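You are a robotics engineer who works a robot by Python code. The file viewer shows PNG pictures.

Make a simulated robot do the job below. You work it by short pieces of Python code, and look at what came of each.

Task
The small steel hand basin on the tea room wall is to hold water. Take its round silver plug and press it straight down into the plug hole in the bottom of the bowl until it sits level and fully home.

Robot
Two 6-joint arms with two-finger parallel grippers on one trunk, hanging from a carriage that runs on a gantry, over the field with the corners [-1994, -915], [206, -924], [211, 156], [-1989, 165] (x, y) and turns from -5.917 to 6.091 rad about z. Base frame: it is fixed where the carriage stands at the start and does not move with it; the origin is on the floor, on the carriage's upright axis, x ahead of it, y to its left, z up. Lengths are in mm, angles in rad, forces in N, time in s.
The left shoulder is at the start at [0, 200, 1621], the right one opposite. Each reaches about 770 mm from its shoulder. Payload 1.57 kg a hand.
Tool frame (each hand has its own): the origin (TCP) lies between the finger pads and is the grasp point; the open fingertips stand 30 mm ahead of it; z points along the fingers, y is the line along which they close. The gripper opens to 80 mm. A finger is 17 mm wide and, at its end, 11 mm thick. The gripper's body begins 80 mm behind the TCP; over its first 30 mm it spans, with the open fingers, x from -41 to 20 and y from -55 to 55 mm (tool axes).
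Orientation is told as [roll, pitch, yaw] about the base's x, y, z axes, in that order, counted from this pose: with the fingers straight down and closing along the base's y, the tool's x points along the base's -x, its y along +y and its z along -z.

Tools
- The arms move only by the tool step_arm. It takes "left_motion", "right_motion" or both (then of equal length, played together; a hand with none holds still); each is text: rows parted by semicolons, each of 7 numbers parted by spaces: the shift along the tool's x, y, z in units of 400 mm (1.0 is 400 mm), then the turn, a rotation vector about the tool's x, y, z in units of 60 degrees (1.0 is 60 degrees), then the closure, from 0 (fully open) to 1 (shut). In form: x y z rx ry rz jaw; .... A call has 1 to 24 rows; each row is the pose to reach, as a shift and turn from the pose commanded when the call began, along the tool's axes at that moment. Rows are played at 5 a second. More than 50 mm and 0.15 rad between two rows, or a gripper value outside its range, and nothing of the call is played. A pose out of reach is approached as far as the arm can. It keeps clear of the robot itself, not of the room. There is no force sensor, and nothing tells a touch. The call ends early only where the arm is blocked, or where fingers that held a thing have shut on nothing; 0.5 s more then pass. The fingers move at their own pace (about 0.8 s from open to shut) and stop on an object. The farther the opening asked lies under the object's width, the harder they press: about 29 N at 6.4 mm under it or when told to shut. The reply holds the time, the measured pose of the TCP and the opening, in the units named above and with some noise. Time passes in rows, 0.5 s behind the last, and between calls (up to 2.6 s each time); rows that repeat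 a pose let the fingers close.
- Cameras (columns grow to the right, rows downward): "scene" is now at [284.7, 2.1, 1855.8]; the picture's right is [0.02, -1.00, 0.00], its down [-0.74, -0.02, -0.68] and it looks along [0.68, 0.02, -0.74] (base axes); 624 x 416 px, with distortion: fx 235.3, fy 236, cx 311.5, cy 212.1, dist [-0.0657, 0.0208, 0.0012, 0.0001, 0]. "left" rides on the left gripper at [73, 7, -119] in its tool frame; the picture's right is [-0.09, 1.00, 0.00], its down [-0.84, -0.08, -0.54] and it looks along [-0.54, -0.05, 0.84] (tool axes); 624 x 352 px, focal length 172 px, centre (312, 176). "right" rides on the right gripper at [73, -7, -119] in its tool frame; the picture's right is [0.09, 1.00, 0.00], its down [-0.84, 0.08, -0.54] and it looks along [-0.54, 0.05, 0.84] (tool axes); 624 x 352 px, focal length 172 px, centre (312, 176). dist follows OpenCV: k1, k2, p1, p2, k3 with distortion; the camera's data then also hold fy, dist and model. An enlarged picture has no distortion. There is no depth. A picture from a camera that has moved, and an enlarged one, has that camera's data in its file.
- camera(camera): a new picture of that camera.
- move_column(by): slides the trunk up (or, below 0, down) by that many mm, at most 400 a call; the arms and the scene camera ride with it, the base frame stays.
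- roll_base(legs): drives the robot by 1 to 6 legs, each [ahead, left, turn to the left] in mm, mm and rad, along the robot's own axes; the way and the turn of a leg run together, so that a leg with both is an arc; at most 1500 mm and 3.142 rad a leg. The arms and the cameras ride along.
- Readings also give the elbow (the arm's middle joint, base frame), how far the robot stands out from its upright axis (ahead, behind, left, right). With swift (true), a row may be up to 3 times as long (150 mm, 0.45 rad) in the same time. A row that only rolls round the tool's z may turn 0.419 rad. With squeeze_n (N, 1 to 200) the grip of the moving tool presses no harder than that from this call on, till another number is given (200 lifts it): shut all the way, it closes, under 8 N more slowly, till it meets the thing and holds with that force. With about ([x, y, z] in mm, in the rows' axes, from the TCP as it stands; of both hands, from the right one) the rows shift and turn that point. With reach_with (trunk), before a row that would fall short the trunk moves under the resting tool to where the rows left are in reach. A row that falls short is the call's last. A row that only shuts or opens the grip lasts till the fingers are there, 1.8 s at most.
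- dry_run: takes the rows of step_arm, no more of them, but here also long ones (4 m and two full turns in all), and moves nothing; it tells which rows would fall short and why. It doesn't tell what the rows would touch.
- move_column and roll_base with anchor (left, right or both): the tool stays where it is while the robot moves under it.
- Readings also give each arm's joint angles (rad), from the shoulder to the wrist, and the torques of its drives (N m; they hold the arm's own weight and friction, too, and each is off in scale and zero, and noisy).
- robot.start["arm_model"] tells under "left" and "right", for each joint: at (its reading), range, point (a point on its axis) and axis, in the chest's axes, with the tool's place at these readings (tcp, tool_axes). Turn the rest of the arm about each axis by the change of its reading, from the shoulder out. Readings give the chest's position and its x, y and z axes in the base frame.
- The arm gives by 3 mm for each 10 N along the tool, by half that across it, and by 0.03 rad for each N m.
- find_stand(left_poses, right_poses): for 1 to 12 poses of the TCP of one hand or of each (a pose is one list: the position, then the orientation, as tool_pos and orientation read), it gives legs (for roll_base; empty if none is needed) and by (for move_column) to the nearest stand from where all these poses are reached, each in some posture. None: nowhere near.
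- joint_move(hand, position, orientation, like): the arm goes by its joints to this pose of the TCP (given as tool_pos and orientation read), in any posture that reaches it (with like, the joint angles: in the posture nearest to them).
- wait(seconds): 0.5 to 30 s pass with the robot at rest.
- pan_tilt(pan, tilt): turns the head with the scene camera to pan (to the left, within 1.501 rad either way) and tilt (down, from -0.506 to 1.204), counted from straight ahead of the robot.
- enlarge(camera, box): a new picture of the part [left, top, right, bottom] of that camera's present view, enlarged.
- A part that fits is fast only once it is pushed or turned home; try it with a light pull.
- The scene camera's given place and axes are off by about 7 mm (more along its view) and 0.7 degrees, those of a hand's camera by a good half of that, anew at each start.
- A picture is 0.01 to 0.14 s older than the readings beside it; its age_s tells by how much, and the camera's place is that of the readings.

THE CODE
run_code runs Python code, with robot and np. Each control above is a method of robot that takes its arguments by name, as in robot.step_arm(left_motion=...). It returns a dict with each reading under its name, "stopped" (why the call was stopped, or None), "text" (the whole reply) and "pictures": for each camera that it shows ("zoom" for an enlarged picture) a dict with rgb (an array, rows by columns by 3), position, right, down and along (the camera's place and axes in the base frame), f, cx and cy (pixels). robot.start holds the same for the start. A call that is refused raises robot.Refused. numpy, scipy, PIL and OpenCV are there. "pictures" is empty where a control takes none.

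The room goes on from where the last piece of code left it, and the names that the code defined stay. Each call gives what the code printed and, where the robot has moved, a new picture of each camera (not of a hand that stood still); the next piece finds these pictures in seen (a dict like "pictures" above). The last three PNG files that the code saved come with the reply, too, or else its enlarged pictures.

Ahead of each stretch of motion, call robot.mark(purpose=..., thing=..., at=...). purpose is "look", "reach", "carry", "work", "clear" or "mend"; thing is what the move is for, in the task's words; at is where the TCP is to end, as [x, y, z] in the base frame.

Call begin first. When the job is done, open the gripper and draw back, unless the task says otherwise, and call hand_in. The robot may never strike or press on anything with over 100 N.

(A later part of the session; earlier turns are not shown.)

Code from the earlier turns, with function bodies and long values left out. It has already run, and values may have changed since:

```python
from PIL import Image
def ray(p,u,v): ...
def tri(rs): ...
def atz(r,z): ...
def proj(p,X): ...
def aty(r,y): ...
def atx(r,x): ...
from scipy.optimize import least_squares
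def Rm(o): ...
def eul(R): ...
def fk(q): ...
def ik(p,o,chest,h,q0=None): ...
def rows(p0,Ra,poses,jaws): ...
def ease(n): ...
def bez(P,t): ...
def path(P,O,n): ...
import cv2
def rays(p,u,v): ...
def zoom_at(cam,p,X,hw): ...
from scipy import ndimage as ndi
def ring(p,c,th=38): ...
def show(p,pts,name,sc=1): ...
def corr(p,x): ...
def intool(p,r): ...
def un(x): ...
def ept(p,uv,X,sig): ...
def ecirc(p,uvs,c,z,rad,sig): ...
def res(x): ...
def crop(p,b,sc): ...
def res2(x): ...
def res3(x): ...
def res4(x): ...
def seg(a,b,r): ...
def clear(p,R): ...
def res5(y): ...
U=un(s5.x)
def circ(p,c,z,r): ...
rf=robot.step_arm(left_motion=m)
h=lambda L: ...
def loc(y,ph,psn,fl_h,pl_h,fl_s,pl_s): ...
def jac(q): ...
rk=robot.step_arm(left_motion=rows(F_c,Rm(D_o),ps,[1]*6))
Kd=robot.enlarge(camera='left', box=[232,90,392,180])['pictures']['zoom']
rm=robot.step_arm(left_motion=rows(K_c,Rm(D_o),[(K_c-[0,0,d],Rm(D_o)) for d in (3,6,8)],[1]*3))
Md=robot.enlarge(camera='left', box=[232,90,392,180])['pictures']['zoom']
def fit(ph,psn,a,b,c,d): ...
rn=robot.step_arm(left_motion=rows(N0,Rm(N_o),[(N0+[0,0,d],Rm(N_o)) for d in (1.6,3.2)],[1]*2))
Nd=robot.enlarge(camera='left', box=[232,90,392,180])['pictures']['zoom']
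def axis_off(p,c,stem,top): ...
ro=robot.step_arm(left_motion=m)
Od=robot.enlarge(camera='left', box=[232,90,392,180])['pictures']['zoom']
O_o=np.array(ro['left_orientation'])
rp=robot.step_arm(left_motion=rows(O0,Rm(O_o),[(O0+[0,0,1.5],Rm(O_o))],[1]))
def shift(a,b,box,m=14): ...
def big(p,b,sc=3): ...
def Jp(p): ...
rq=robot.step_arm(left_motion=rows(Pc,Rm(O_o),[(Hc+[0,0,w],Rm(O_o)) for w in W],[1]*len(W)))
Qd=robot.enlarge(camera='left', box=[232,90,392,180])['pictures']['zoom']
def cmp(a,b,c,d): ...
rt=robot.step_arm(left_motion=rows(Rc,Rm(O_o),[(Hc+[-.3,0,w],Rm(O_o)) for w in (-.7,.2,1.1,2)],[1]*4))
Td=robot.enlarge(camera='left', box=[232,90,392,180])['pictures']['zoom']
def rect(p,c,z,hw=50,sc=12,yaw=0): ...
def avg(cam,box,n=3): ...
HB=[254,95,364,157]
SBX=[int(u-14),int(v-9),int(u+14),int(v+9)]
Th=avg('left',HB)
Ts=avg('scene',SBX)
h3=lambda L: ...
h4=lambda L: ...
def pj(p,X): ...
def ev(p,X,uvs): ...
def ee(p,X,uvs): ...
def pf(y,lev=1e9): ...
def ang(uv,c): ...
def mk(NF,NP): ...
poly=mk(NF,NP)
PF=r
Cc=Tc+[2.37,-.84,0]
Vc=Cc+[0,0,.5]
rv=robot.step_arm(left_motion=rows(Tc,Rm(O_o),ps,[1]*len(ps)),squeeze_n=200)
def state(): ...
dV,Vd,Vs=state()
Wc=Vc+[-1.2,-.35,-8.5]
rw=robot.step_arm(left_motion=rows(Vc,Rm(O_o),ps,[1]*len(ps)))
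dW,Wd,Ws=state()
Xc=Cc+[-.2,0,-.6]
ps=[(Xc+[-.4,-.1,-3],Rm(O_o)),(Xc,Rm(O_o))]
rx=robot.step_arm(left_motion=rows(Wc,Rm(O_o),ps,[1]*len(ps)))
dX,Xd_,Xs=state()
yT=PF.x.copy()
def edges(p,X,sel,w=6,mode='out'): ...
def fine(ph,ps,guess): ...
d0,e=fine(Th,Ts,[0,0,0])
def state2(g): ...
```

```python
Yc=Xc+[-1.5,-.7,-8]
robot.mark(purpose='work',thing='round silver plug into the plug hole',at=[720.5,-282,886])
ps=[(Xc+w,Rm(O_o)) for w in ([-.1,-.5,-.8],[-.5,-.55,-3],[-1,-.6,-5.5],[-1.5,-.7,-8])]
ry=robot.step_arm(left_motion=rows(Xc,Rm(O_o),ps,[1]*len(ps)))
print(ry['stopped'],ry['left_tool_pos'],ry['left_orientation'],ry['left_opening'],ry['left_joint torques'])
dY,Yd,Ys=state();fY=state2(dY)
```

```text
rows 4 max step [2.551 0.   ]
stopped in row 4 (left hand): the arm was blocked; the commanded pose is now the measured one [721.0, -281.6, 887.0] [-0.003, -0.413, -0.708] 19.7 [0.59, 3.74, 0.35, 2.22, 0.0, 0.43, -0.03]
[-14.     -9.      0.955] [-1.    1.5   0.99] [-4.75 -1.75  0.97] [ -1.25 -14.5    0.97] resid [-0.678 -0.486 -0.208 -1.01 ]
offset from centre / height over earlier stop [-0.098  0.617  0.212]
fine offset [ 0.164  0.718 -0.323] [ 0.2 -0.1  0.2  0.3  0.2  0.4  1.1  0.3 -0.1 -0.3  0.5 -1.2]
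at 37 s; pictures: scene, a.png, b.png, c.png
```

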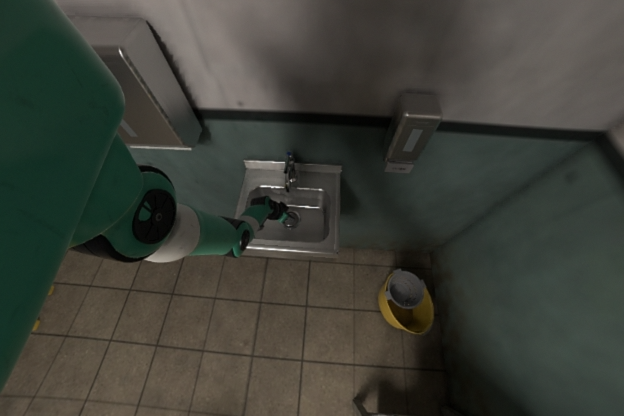

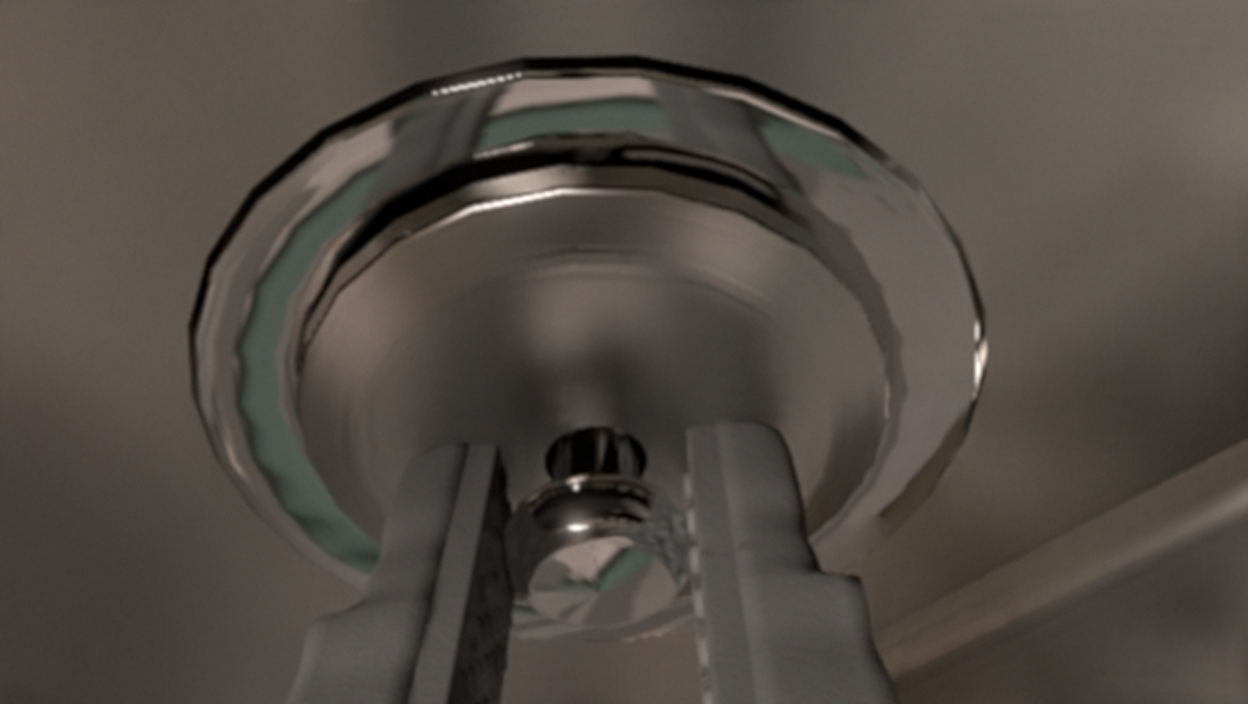

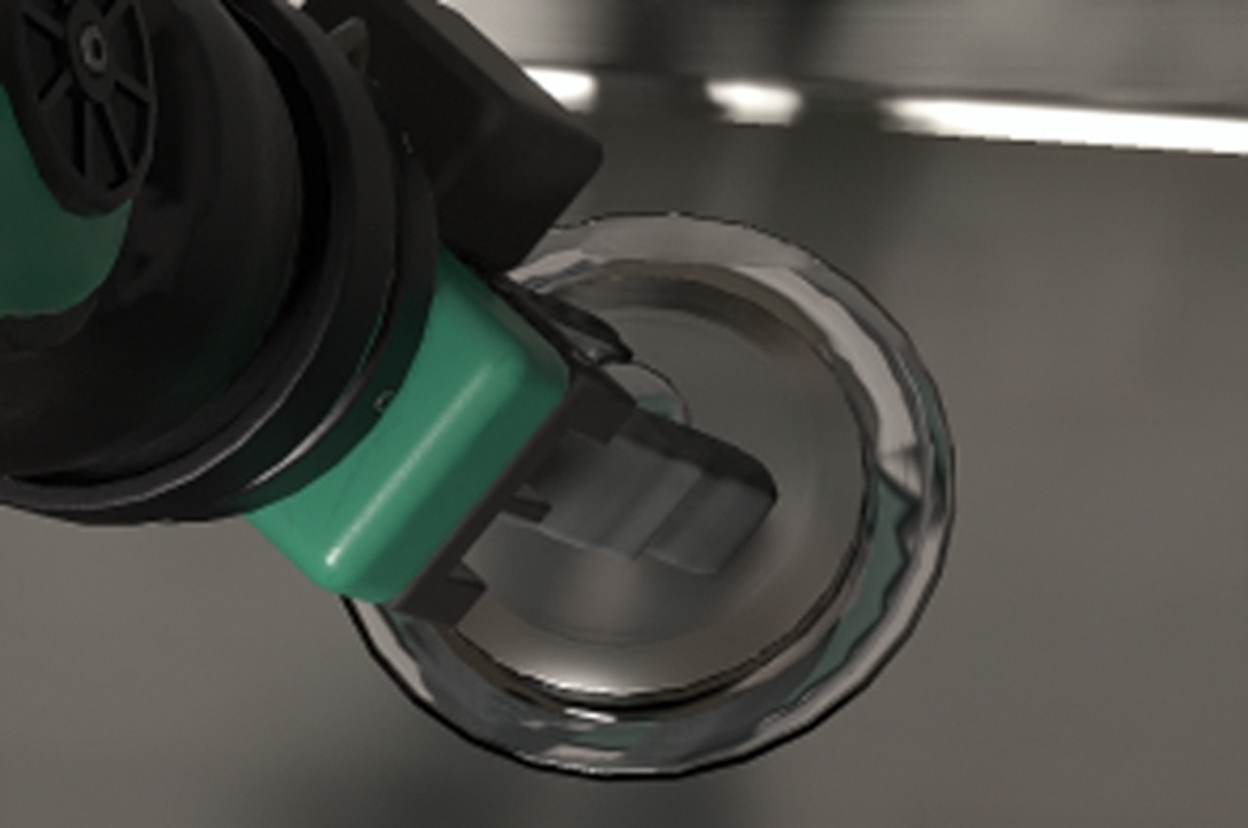

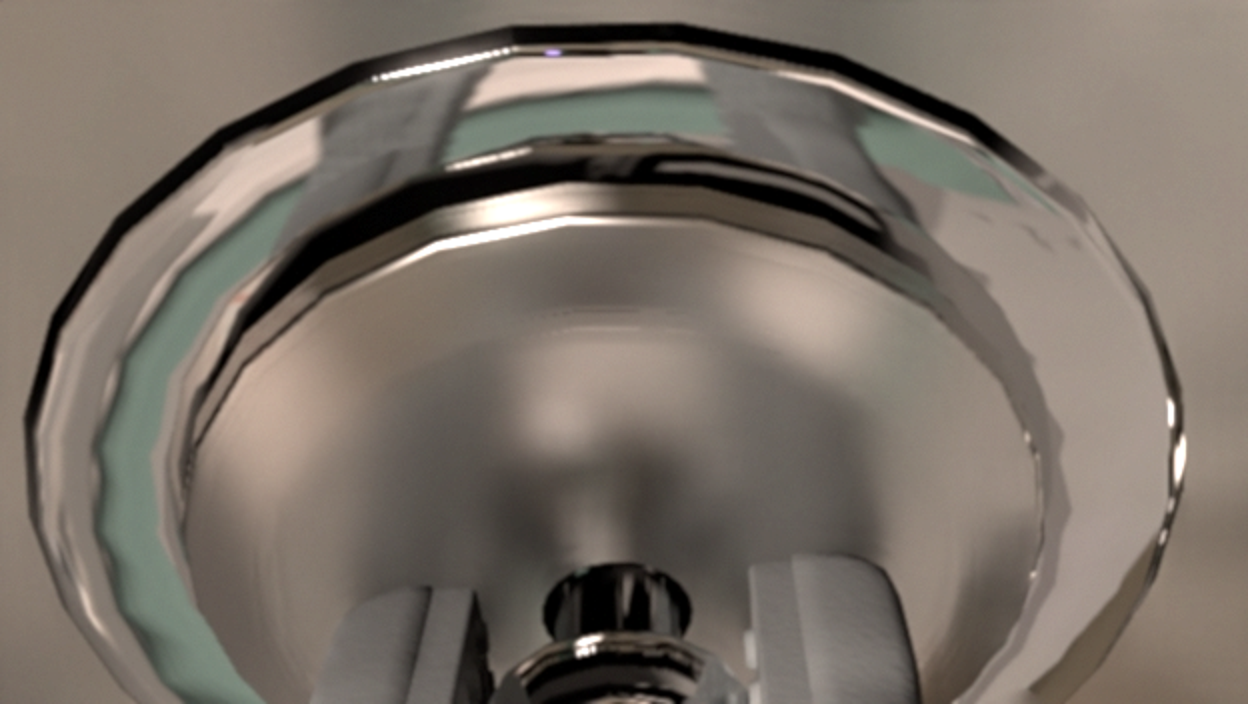

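```python
for n,r_ in dict(F=rf,K=rk,M=rm,N=rn,O=ro,P=rp,Q=rq,T=rt,V=rv,W=rw,X=rx,Y=ry).items():
    q=np.array(r_['left_joint angles']);p,R=fk(q);Rh=np.array(r_['chest axes']).T
    print(n,r_['left_orientation'],eul(Rh@R),(Rh@p+[201.8,-217.6,1550]).round(1),q,r_['left_joint torques'])
ims=[]
for n,p in dict(K=Kd,M=Md,N=Nd,O=Od,Q=Qd,T=Td,V=Vd,W=Wd,X=Xd_,Y=Yd).items():
    im=big(p,(130,15,470,150),2);cv2.putText(im,n,(5,30),0,1,(255,255,0),2);ims.append(im)
    print(n,'rim',shift(Nd,p,(430,180,760,215)),'stem',shift(Nd,p,(540,420,655,475)),'knob',shift(Nd,p,(545,490,665,615)))
Image.fromarray(np.vstack([np.hstack(ims[i:i+2]) for i in range(0,10,2)])).save('a.png')
```

```text
F [-0.001, -0.4, -0.704] [-0.002 -0.398 -0.703] [ 717.8 -280.3  905.3] [ 1.283  0.096  0.     0.991  0.304 -0.77  -0.749] [-0.48, 3.64, 0.32, 2.76, 0.1, 0.4, -0.01]
K [-0.003, -0.403, -0.703] [-0.003 -0.401 -0.703] [ 719.1 -280.7  889.2] [ 1.285  0.155  0.     0.82   0.351 -0.663 -0.81 ] [0.32, 2.64, 0.36, 0.93, -0.3, 0.59, -0.06]
M [-0.002, -0.405, -0.703] [-0.003 -0.404 -0.702] [ 720.7 -279.8  888.4] [ 1.29   0.164  0.     0.801  0.361 -0.653 -0.824] [-0.4, 3.38, 0.34, 2.1, 0.09, 0.2, -0.05]
N [-0.003, -0.403, -0.703] [-0.005 -0.404 -0.702] [ 721.7 -280.2  891.4] [ 1.29   0.157  0.     0.829  0.353 -0.674 -0.813] [-0.13, 3.47, 0.32, 2.96, 0.08, 0.22, 0.04]
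O [-0.002, -0.405, -0.703] [-0.001 -0.406 -0.704] [ 719.6 -281.2  887.5] [ 1.283  0.162  0.     0.798  0.361 -0.644 -0.82 ] [-0.37, 3.58, 0.29, 2.5, 0.17, 0.19, -0.03]
P [-0.003, -0.403, -0.703] [-0.004 -0.405 -0.702] [ 720.5 -282.4  889.2] [ 1.281  0.161  0.     0.81   0.356 -0.656 -0.81 ] [-0.45, 3.42, 0.32, 2.88, 0.08, 0.21, 0.04]
Q [-0.005, -0.404, -0.706] [-0.005 -0.405 -0.702] [ 720.1 -280.4  886.1] [ 1.29   0.171  0.     0.777  0.372 -0.637 -0.836] [1.21, 1.61, 0.32, 0.52, -0.57, 0.9, -0.03]
T [-0.004, -0.406, -0.702] [-0.004 -0.408 -0.703] [ 718.5 -280.2  888. ] [ 1.29   0.155  0.     0.81   0.367 -0.651 -0.829] [-0.26, 3.45, 0.36, 2.73, 0.16, 0.31, -0.03]
V [-0.004, -0.406, -0.702] [-0.004 -0.407 -0.703] [ 721.7 -281.1  888.2] [ 1.288  0.169  0.     0.791  0.368 -0.646 -0.829] [-0.68, 4.01, 0.34, 2.53, 0.11, 0.39, 0.04]
W [-0.007, -0.413, -0.703] [-0.005 -0.414 -0.703] [ 722.1 -281.1  886.5] [ 1.292  0.176  0.     0.766  0.387 -0.627 -0.852] [0.77, 0.59, 0.32, -0.53, -0.67, 0.27, -0.05]
X [-0.003, -0.408, -0.701] [-0.004 -0.409 -0.701] [ 720.6 -280.6  887.1] [ 1.29   0.168  0.     0.785  0.374 -0.639 -0.836] [-0.51, 3.59, 0.31, 2.18, 0.03, 0.03, 0.05]
Y [-0.003, -0.413, -0.708] [-0.005 -0.411 -0.708] [ 720.7 -280.2  887.3] [ 1.295  0.168  0.     0.785  0.382 -0.641 -0.853] [0.59, 3.74, 0.35, 2.22, 0.0, 0.43, -0.03]
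K rim (0.5, -9.5, 0.97) stem (-0.5, -11.0, 0.94) knob (0.0, -12.0, 0.97)
M rim (0.0, 0.0, 0.98) stem (0.0, 0.0, 0.93) knob (-0.5, 0.5, 0.98)
N rim (0.0, 0.0, 1.0) stem (0.0, 0.0, 1.0) knob (0.0, 0.0, 1.0)
O rim (-0.5, 0.0, 0.98) stem (-0.5, 0.0, 0.93) knob (0.0, 0.0, 0.99)
Q rim (-1.0, 0.5, 0.98) stem (-0.5, 0.0, 0.92) knob (-0.5, 0.5, 0.99)
T rim (-0.5, -1.5, 0.99) stem (0.0, -1.5, 0.95) knob (0.0, -1.5, 0.99)
V rim (-0.5, -1.5, 0.99) stem (0.0, -1.5, 0.96) knob (-0.5, -1.5, 0.99)
W rim (-1.0, -0.5, 0.98) stem (-0.5, -1.0, 0.9) knob (-1.0, 0.0, 0.97)
X rim (-2.0, 0.0, 0.98) stem (0.0, -1.0, 0.92) knob (-0.5, -0.5, 0.98)
Y rim (-1.5, 0.0, 0.98) stem (-0.5, -0.5, 0.91) knob (-0.5, 0.0, 0.98)
at 37 s; pictures: a.png
```

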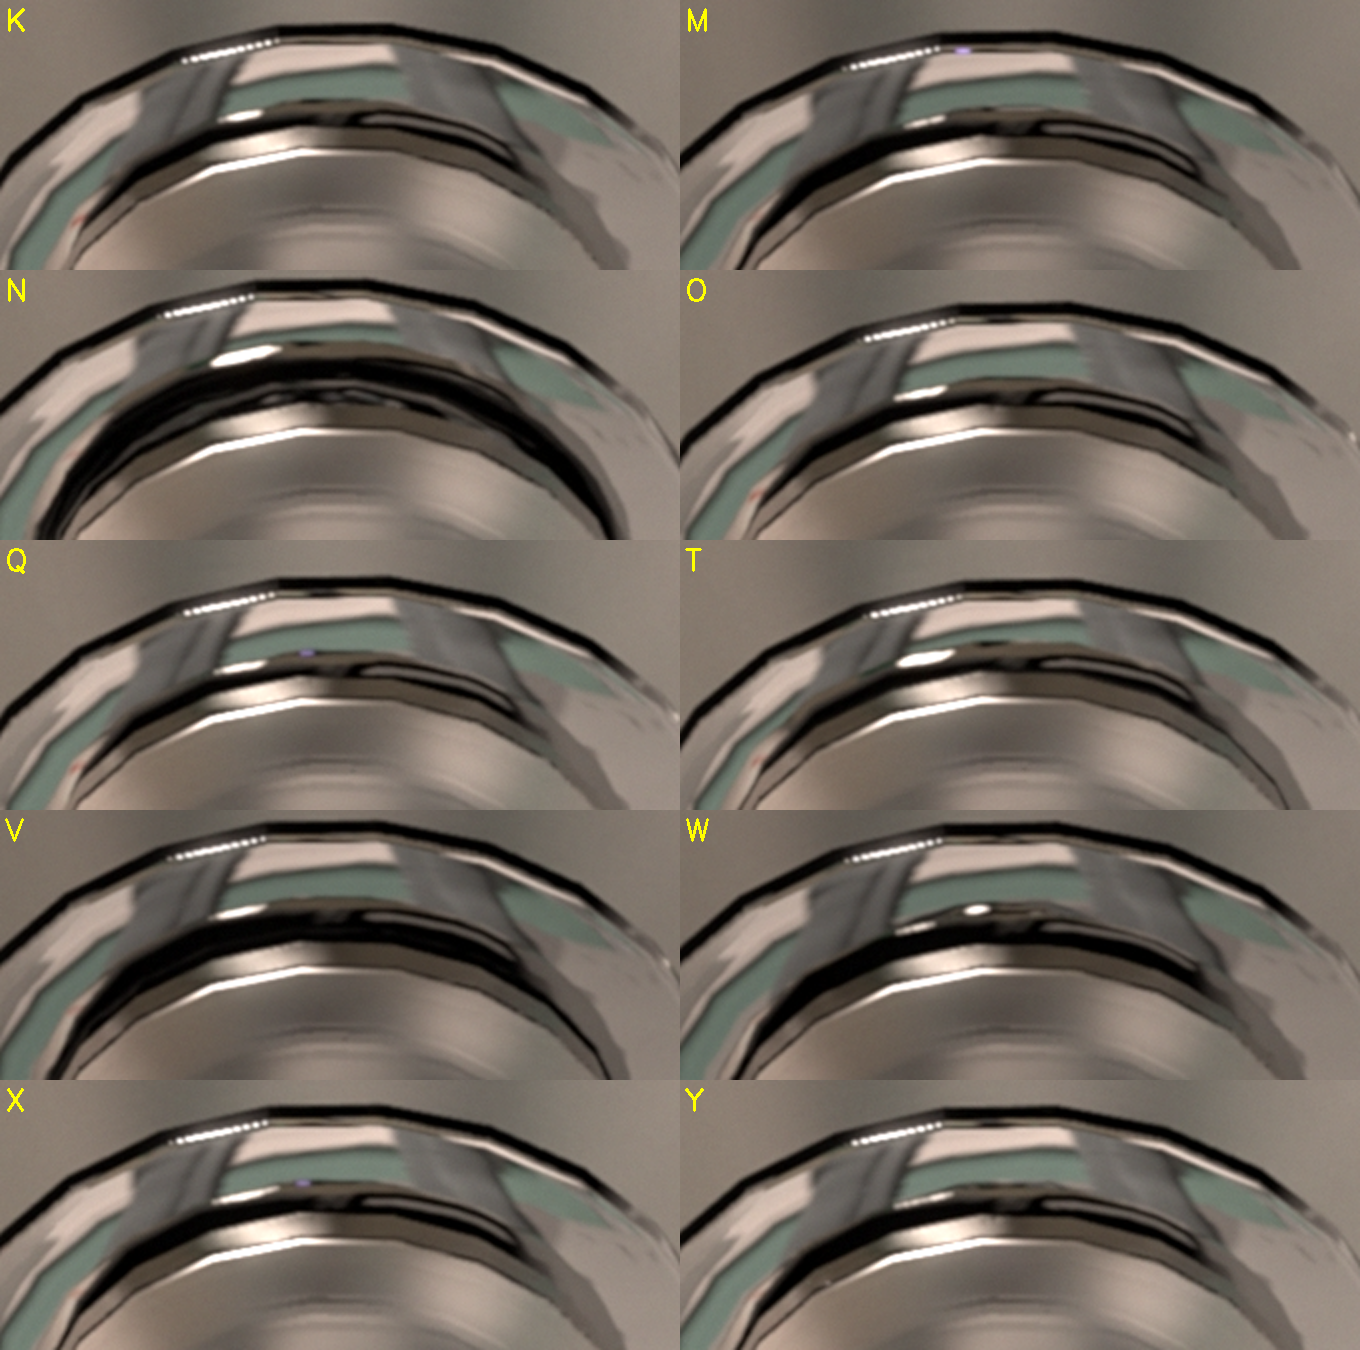

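```python
Y0=np.array(ry['left_tool_pos']);Y_o=np.array(ry['left_orientation'])
Zc=Y0+[-.3,-.9,0]
robot.mark(purpose='work',thing='round silver plug into the plug hole',at=Zc.tolist())
rz=robot.step_arm(left_motion=rows(Y0,Rm(Y_o),[(Zc,Rm(Y_o))],[1]))
print(rz['stopped'],rz['left_tool_pos'],rz['left_orientation'],rz['left_opening'],rz['left_joint torques'])
dZ,Zd,Zs=state();fZ=state2(dZ)
```

```text
rows 1 max step [0.949 0.   ]
None [719.4, -279.5, 886.7] [-0.006, -0.412, -0.706] 19.7 [-0.34, 3.76, 0.36, 2.46, 0.19, 0.25, -0.06]
[-13.5   -3.     0.86] [-1.    1.5   0.99] [ 0.25  -0.25   0.975] [-0.5   -8.5    0.985] resid [-0.835 -0.599 -0.256 -1.245]
offset from centre / height over earlier stop [-0.76   1.184  0.073]
fine offset [-0.525  1.168 -0.67 ] [ 0.4  0.1  0.3  0.4  0.1  0.1  0.6 -0.  -0.2 -0.2  0.3 -1.1]
at 37 s; pictures: scene, a.png, b.png, c.png
```

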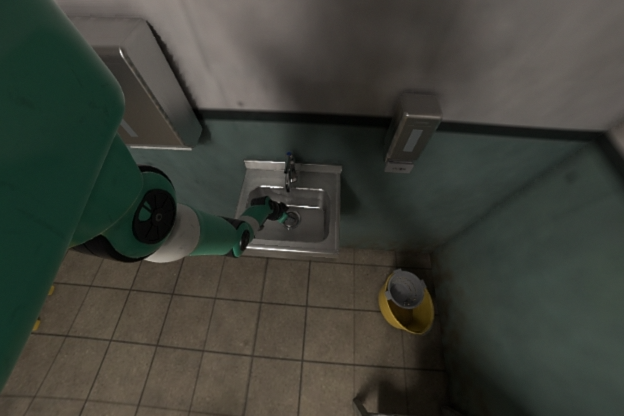

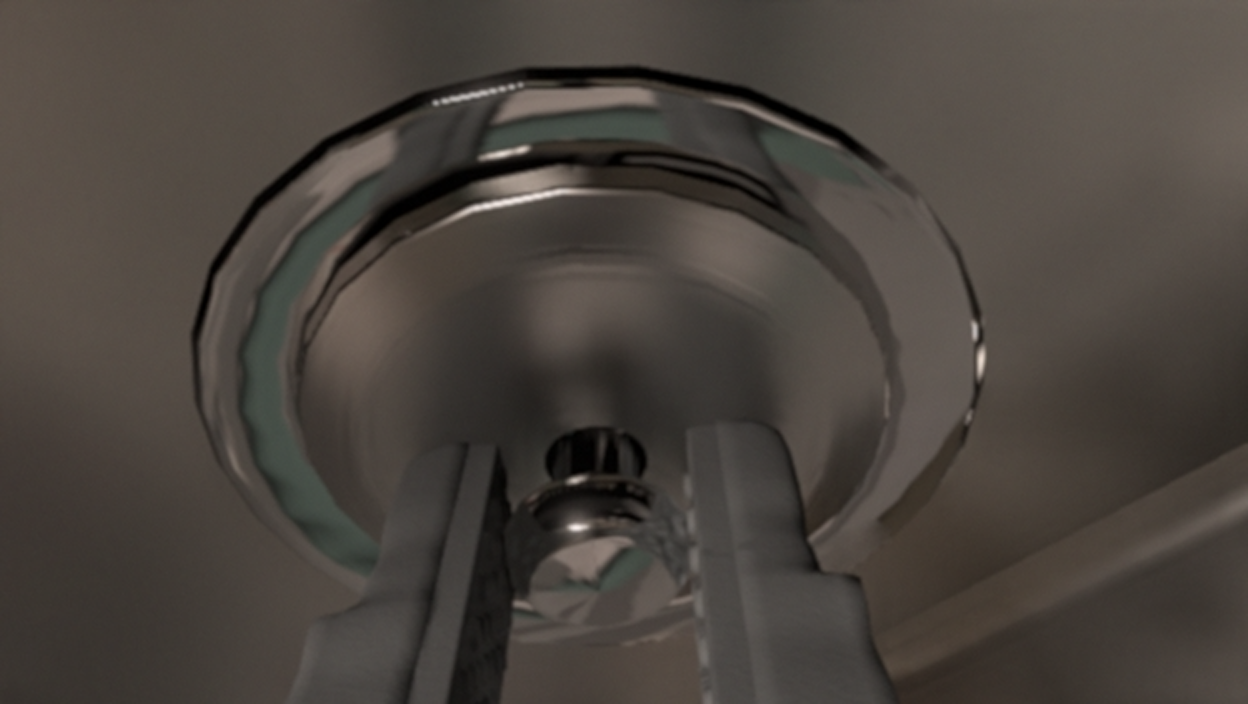

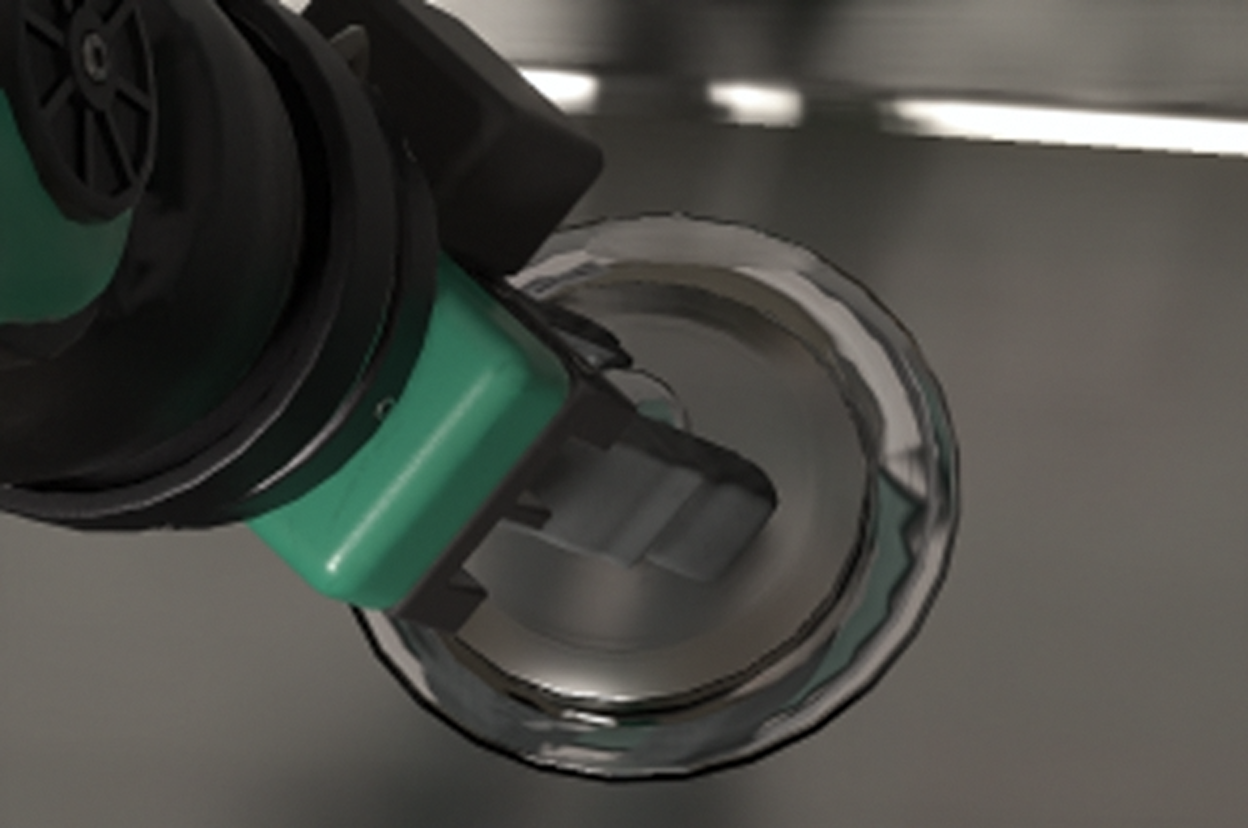

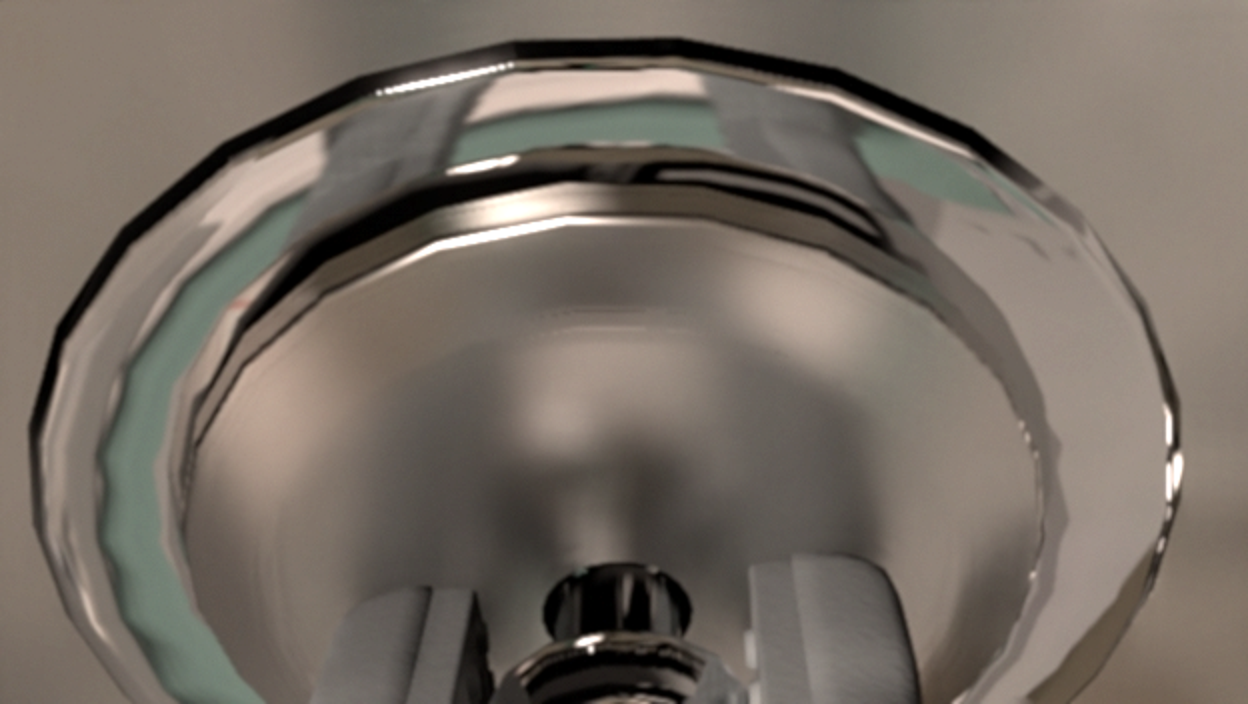

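```python
Ac=Zc+[.7,-1.3,0];A_o=Y_o+[.002,.004,0]
robot.mark(purpose='work',thing='round silver plug into the plug hole',at=Ac.tolist())
r1=robot.step_arm(left_motion=rows(Zc,Rm(Y_o),[(Ac,Rm(A_o))],[1]))
print(r1['stopped'],r1['left_tool_pos'],r1['left_orientation'],r1['left_opening'],r1['left_joint torques'])
d1,A1d,A1s=state();f1=state2(d1)
```

```text
rows 1 max step [1.476 0.004]
None [720.7, -282.6, 886.9] [-0.005, -0.411, -0.705] 19.7 [-0.76, 4.0, 0.31, 2.4, 0.13, 0.32, 0.04]
[ -7.5  -15.     0.94] [-1.    1.5   0.99] [0.25 0.5  0.99] [ 13.   -12.75   0.99] resid [-0.649 -0.466 -0.199 -0.968]
offset from centre / height over earlier stop [ 0.128 -0.704  0.085]
fine offset [ 0.322 -0.694 -0.668] [ 0.3  0.1  0.2  0.2 -0.  -0.1  0.4 -0.1 -0.3 -0.3  0.1 -0.3]
at 38 s; pictures: scene, a.png, b.png, c.png
```

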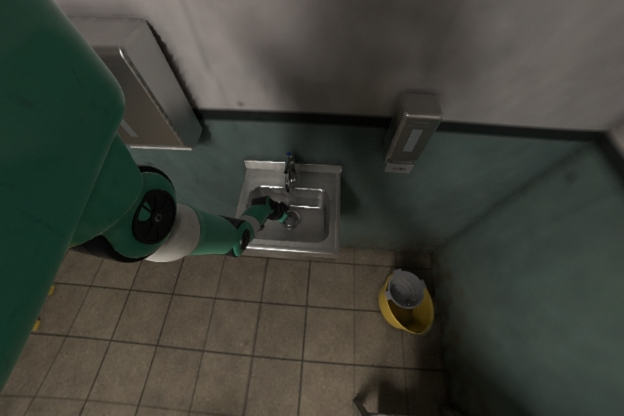

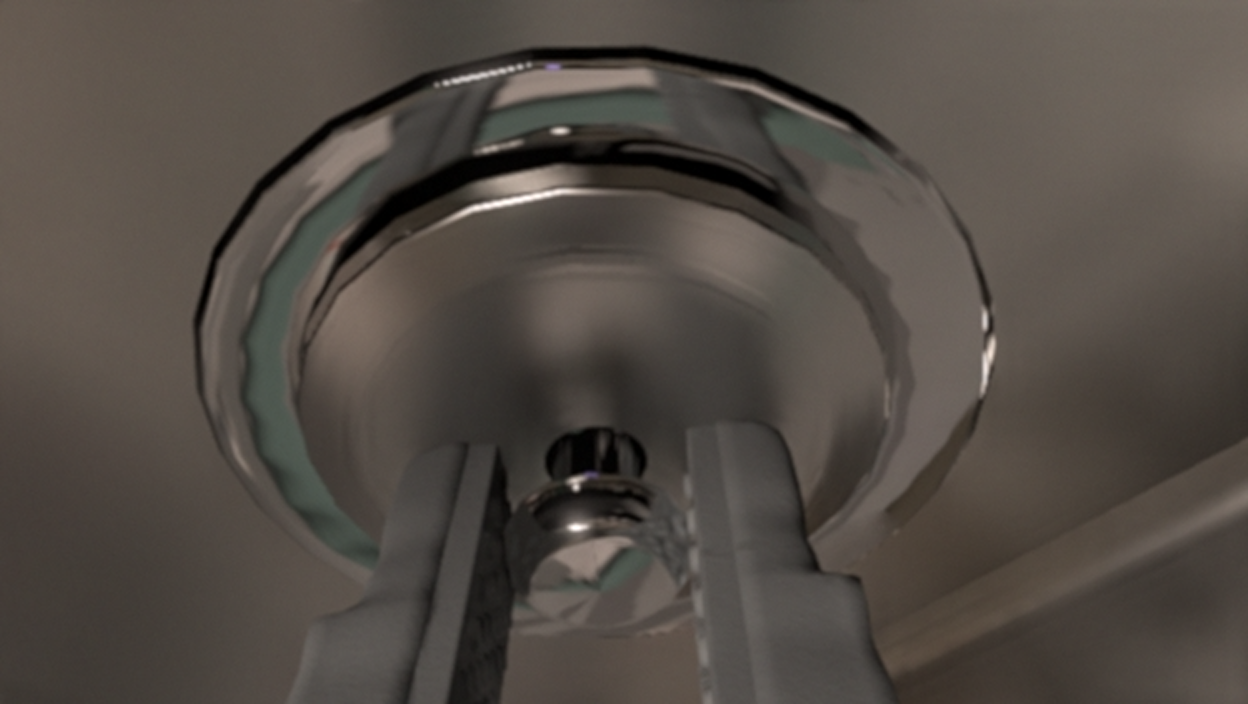

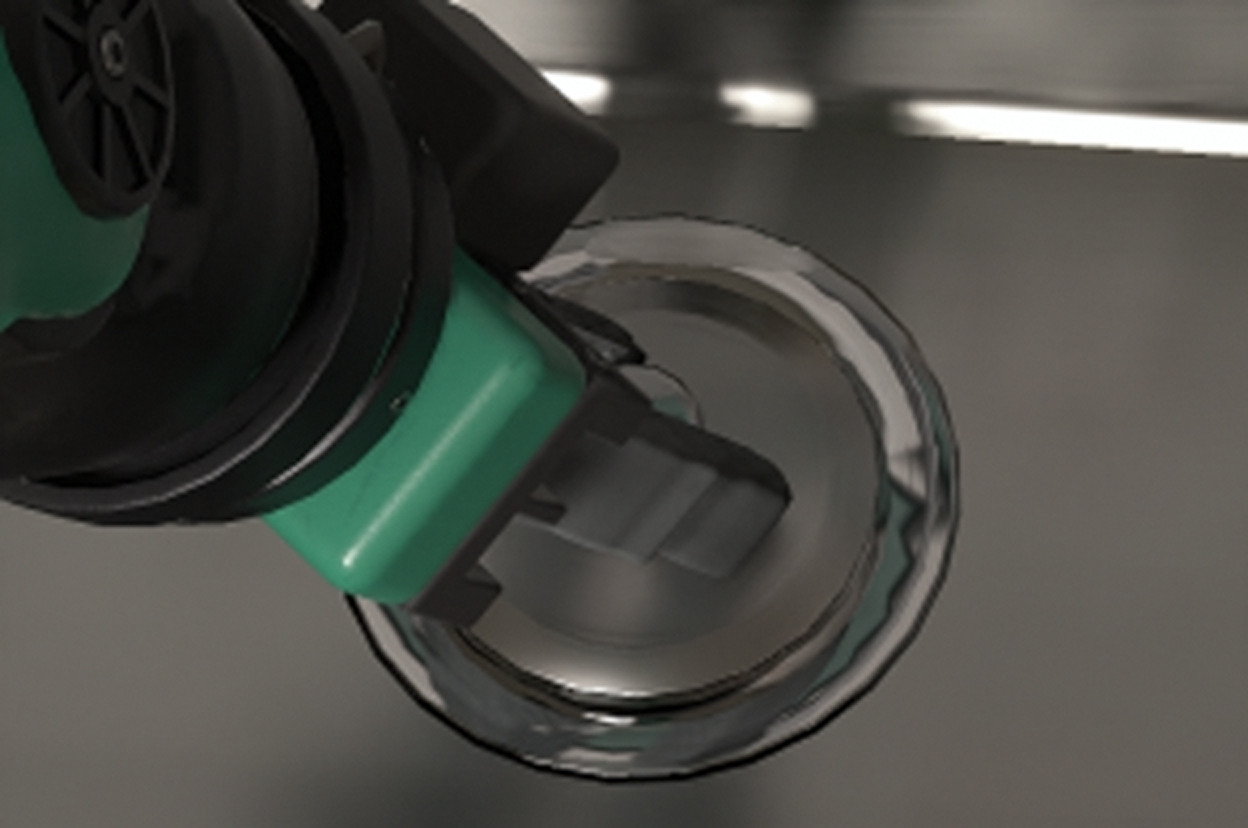

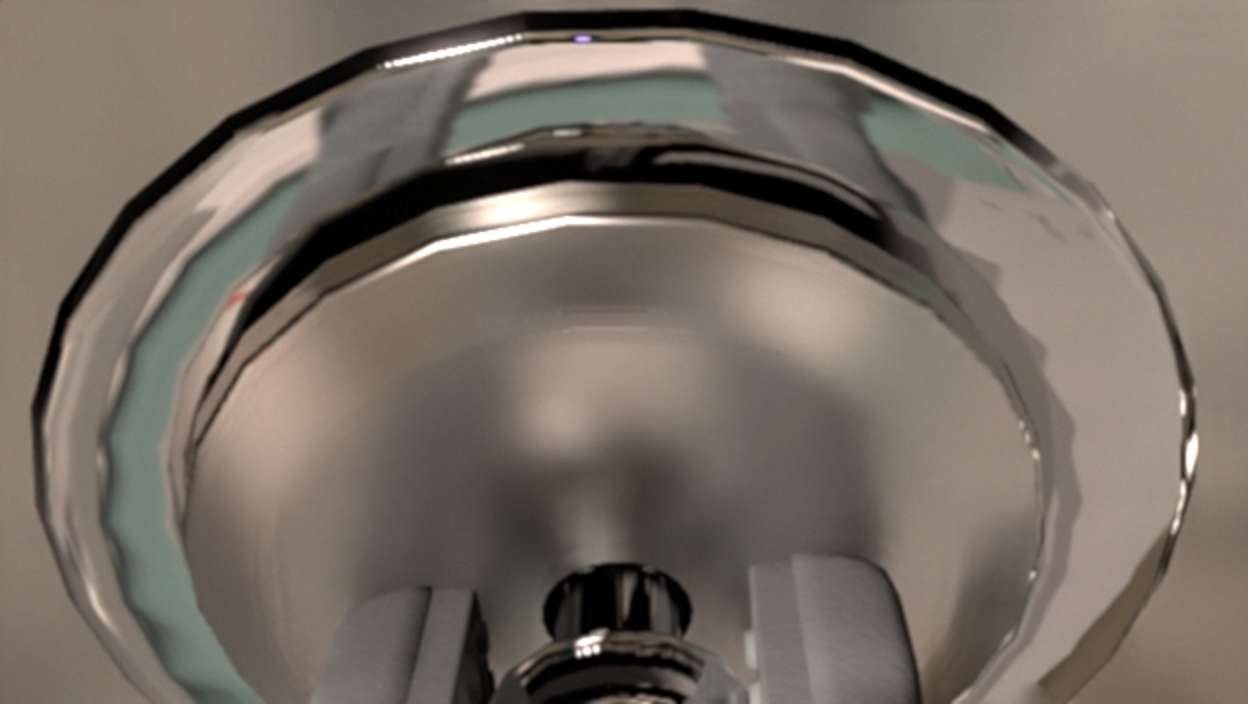

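```python
robot.mark(purpose='work',thing='round silver plug into the plug hole',at=[720.5,-282,886])
W=[(-.15,.5,-1),(-1,.2,-8),(-2,-.2,-15),(-2,-.2,-16)]
r2=robot.step_arm(left_motion=rows(Ac,Rm(A_o),[(Ac+w,Rm(A_o)) for w in W],[1]*len(W)))
print(r2['stopped'],r2['left_tool_pos'],r2['left_orientation'],r2['left_opening'],r2['left_joint torques'],r2['left_joint angles'])
d2,A2d,A2s=state();f2=state2(d2)
```

```text
rows 4 max step [7.082 0.   ]
stopped in row 4 (left hand): the arm was blocked; the commanded pose is now the measured one [722.5, -280.9, 887.7] [-0.002, -0.416, -0.706] 19.7 [-0.65, 2.48, 0.33, 1.43, 0.07, -0.25, -0.07] [1.293, 0.175, 0.0, 0.763, 0.393, -0.62, -0.86]
[-24.25 -18.5    0.84] [-0.5   2.5   0.99] [-3.5   7.    0.96] [  3.5  -16.75   0.97] resid [-1.449 -1.039 -0.444 -2.16 ]
offset from centre / height over earlier stop [1.827 0.344 0.334]
fine offset [ 2.036  0.242 -0.843] [ 0.2 -0.1  0.2  0.4  0.3  0.2  1.   0.3 -0.1 -0.3  0.5 -1. ]
at 39 s; pictures: scene, a.png, b.png, c.png
```

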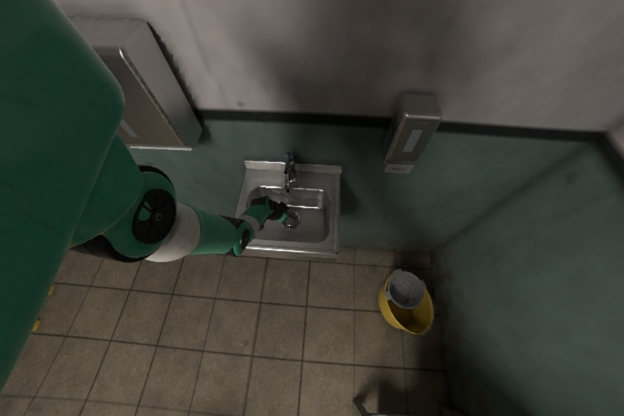

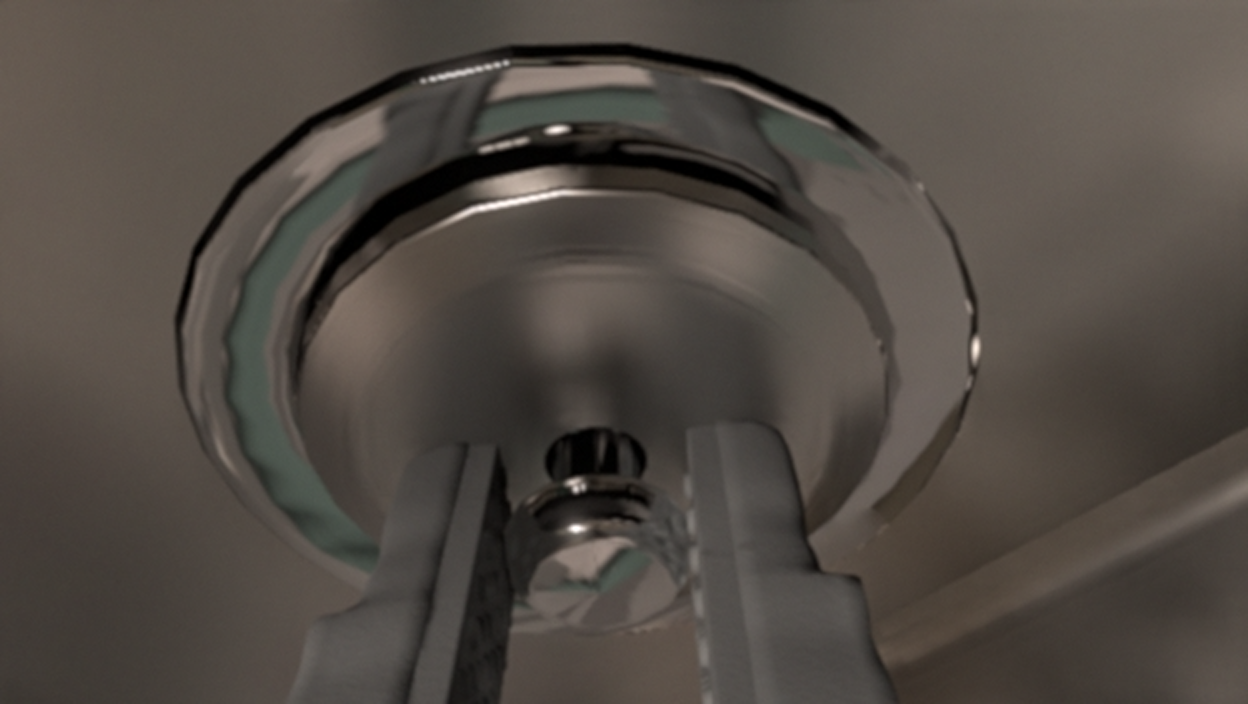

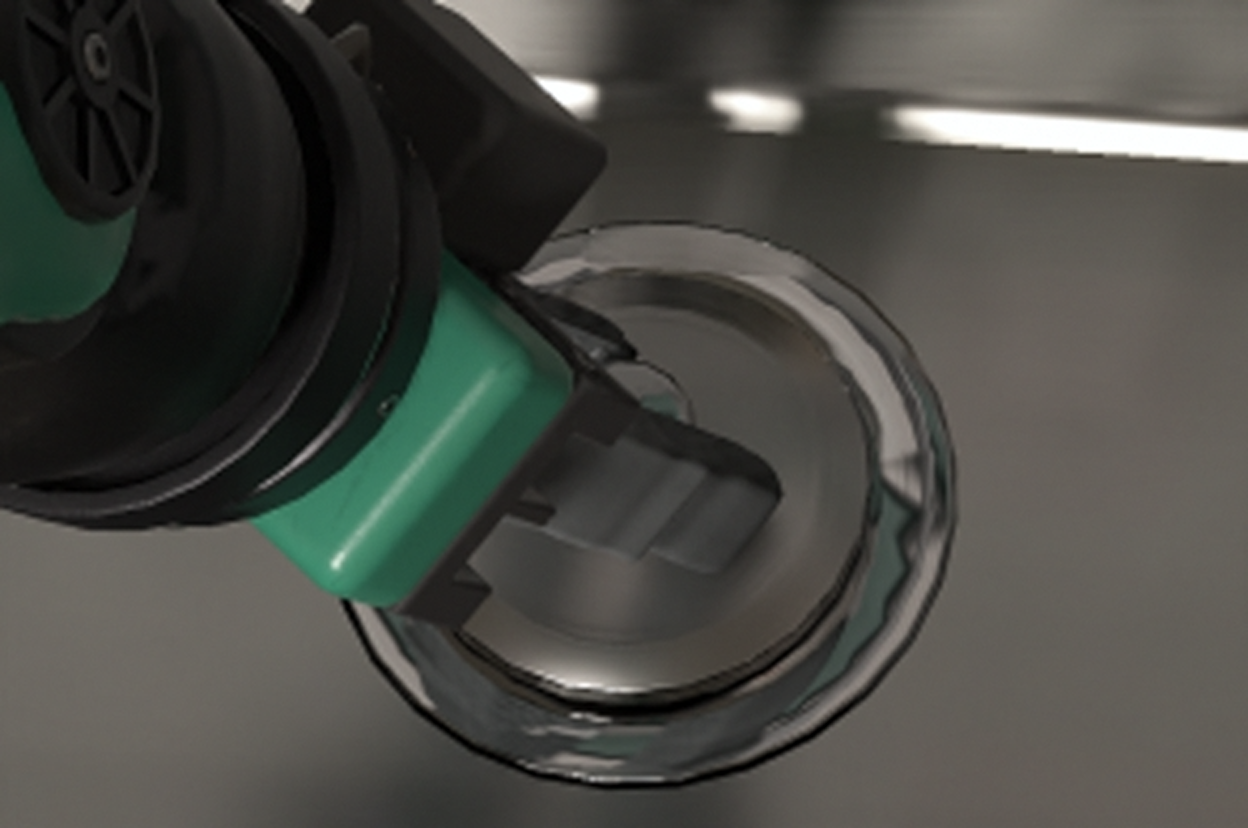

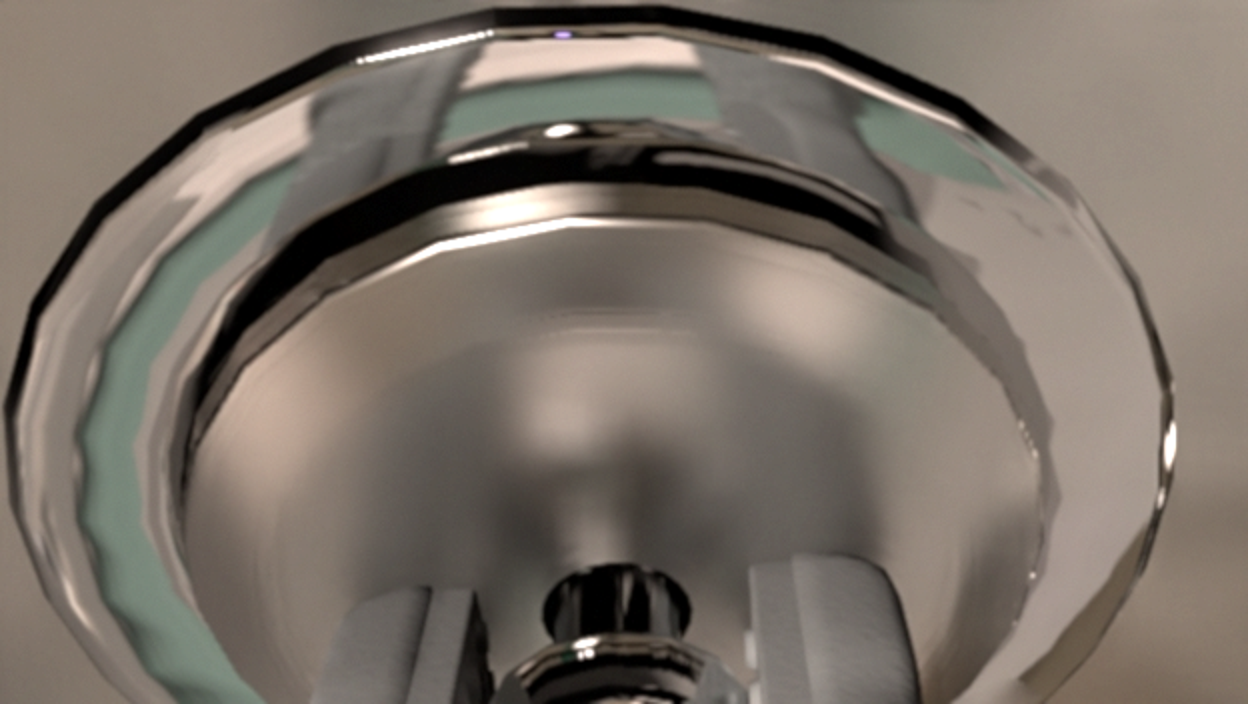

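```python
B0p=np.array(r2['left_tool_pos']);B_o=np.array(r2['left_orientation'])
Bc=B0p+[-1.5,-.35,.7];B_o2=B_o+[0,.005,0]
robot.mark(purpose='mend',thing='round silver plug into the plug hole',at=Bc.tolist())
r3=robot.step_arm(left_motion=rows(B0p,Rm(B_o),[(Bc,Rm(B_o2))],[1]))
print(r3['stopped'],r3['left_tool_pos'],r3['left_orientation'],r3['left_opening'],r3['left_joint torques'],r3['left_joint angles'])
d3,A3d,A3s=state();f3=state2(d3)
```

```text
rows 1 max step [1.692 0.005]
None [719.7, -280.7, 888.0] [-0.005, -0.413, -0.705] 19.7 [-0.44, 3.44, 0.39, 2.87, 0.09, 0.2, 0.05] [1.29, 0.166, 0.0, 0.782, 0.382, -0.635, -0.846]
[ 3.25  -5.5    0.905] [0.5 2.  1. ] [1.25  2.5   0.965] [6.    0.75  0.975] resid [-0.385 -0.276 -0.118 -0.574]
offset from centre / height over earlier stop [-2.216  0.132  0.847]
fine offset [-2.044  0.055  0.53 ] [ 0.4  0.   0.2  0.4  0.1  0.2  0.4  0.  -0.1  0.3 -2.1]
at 40 s; pictures: scene, left, a.png, b.png, c.png
```

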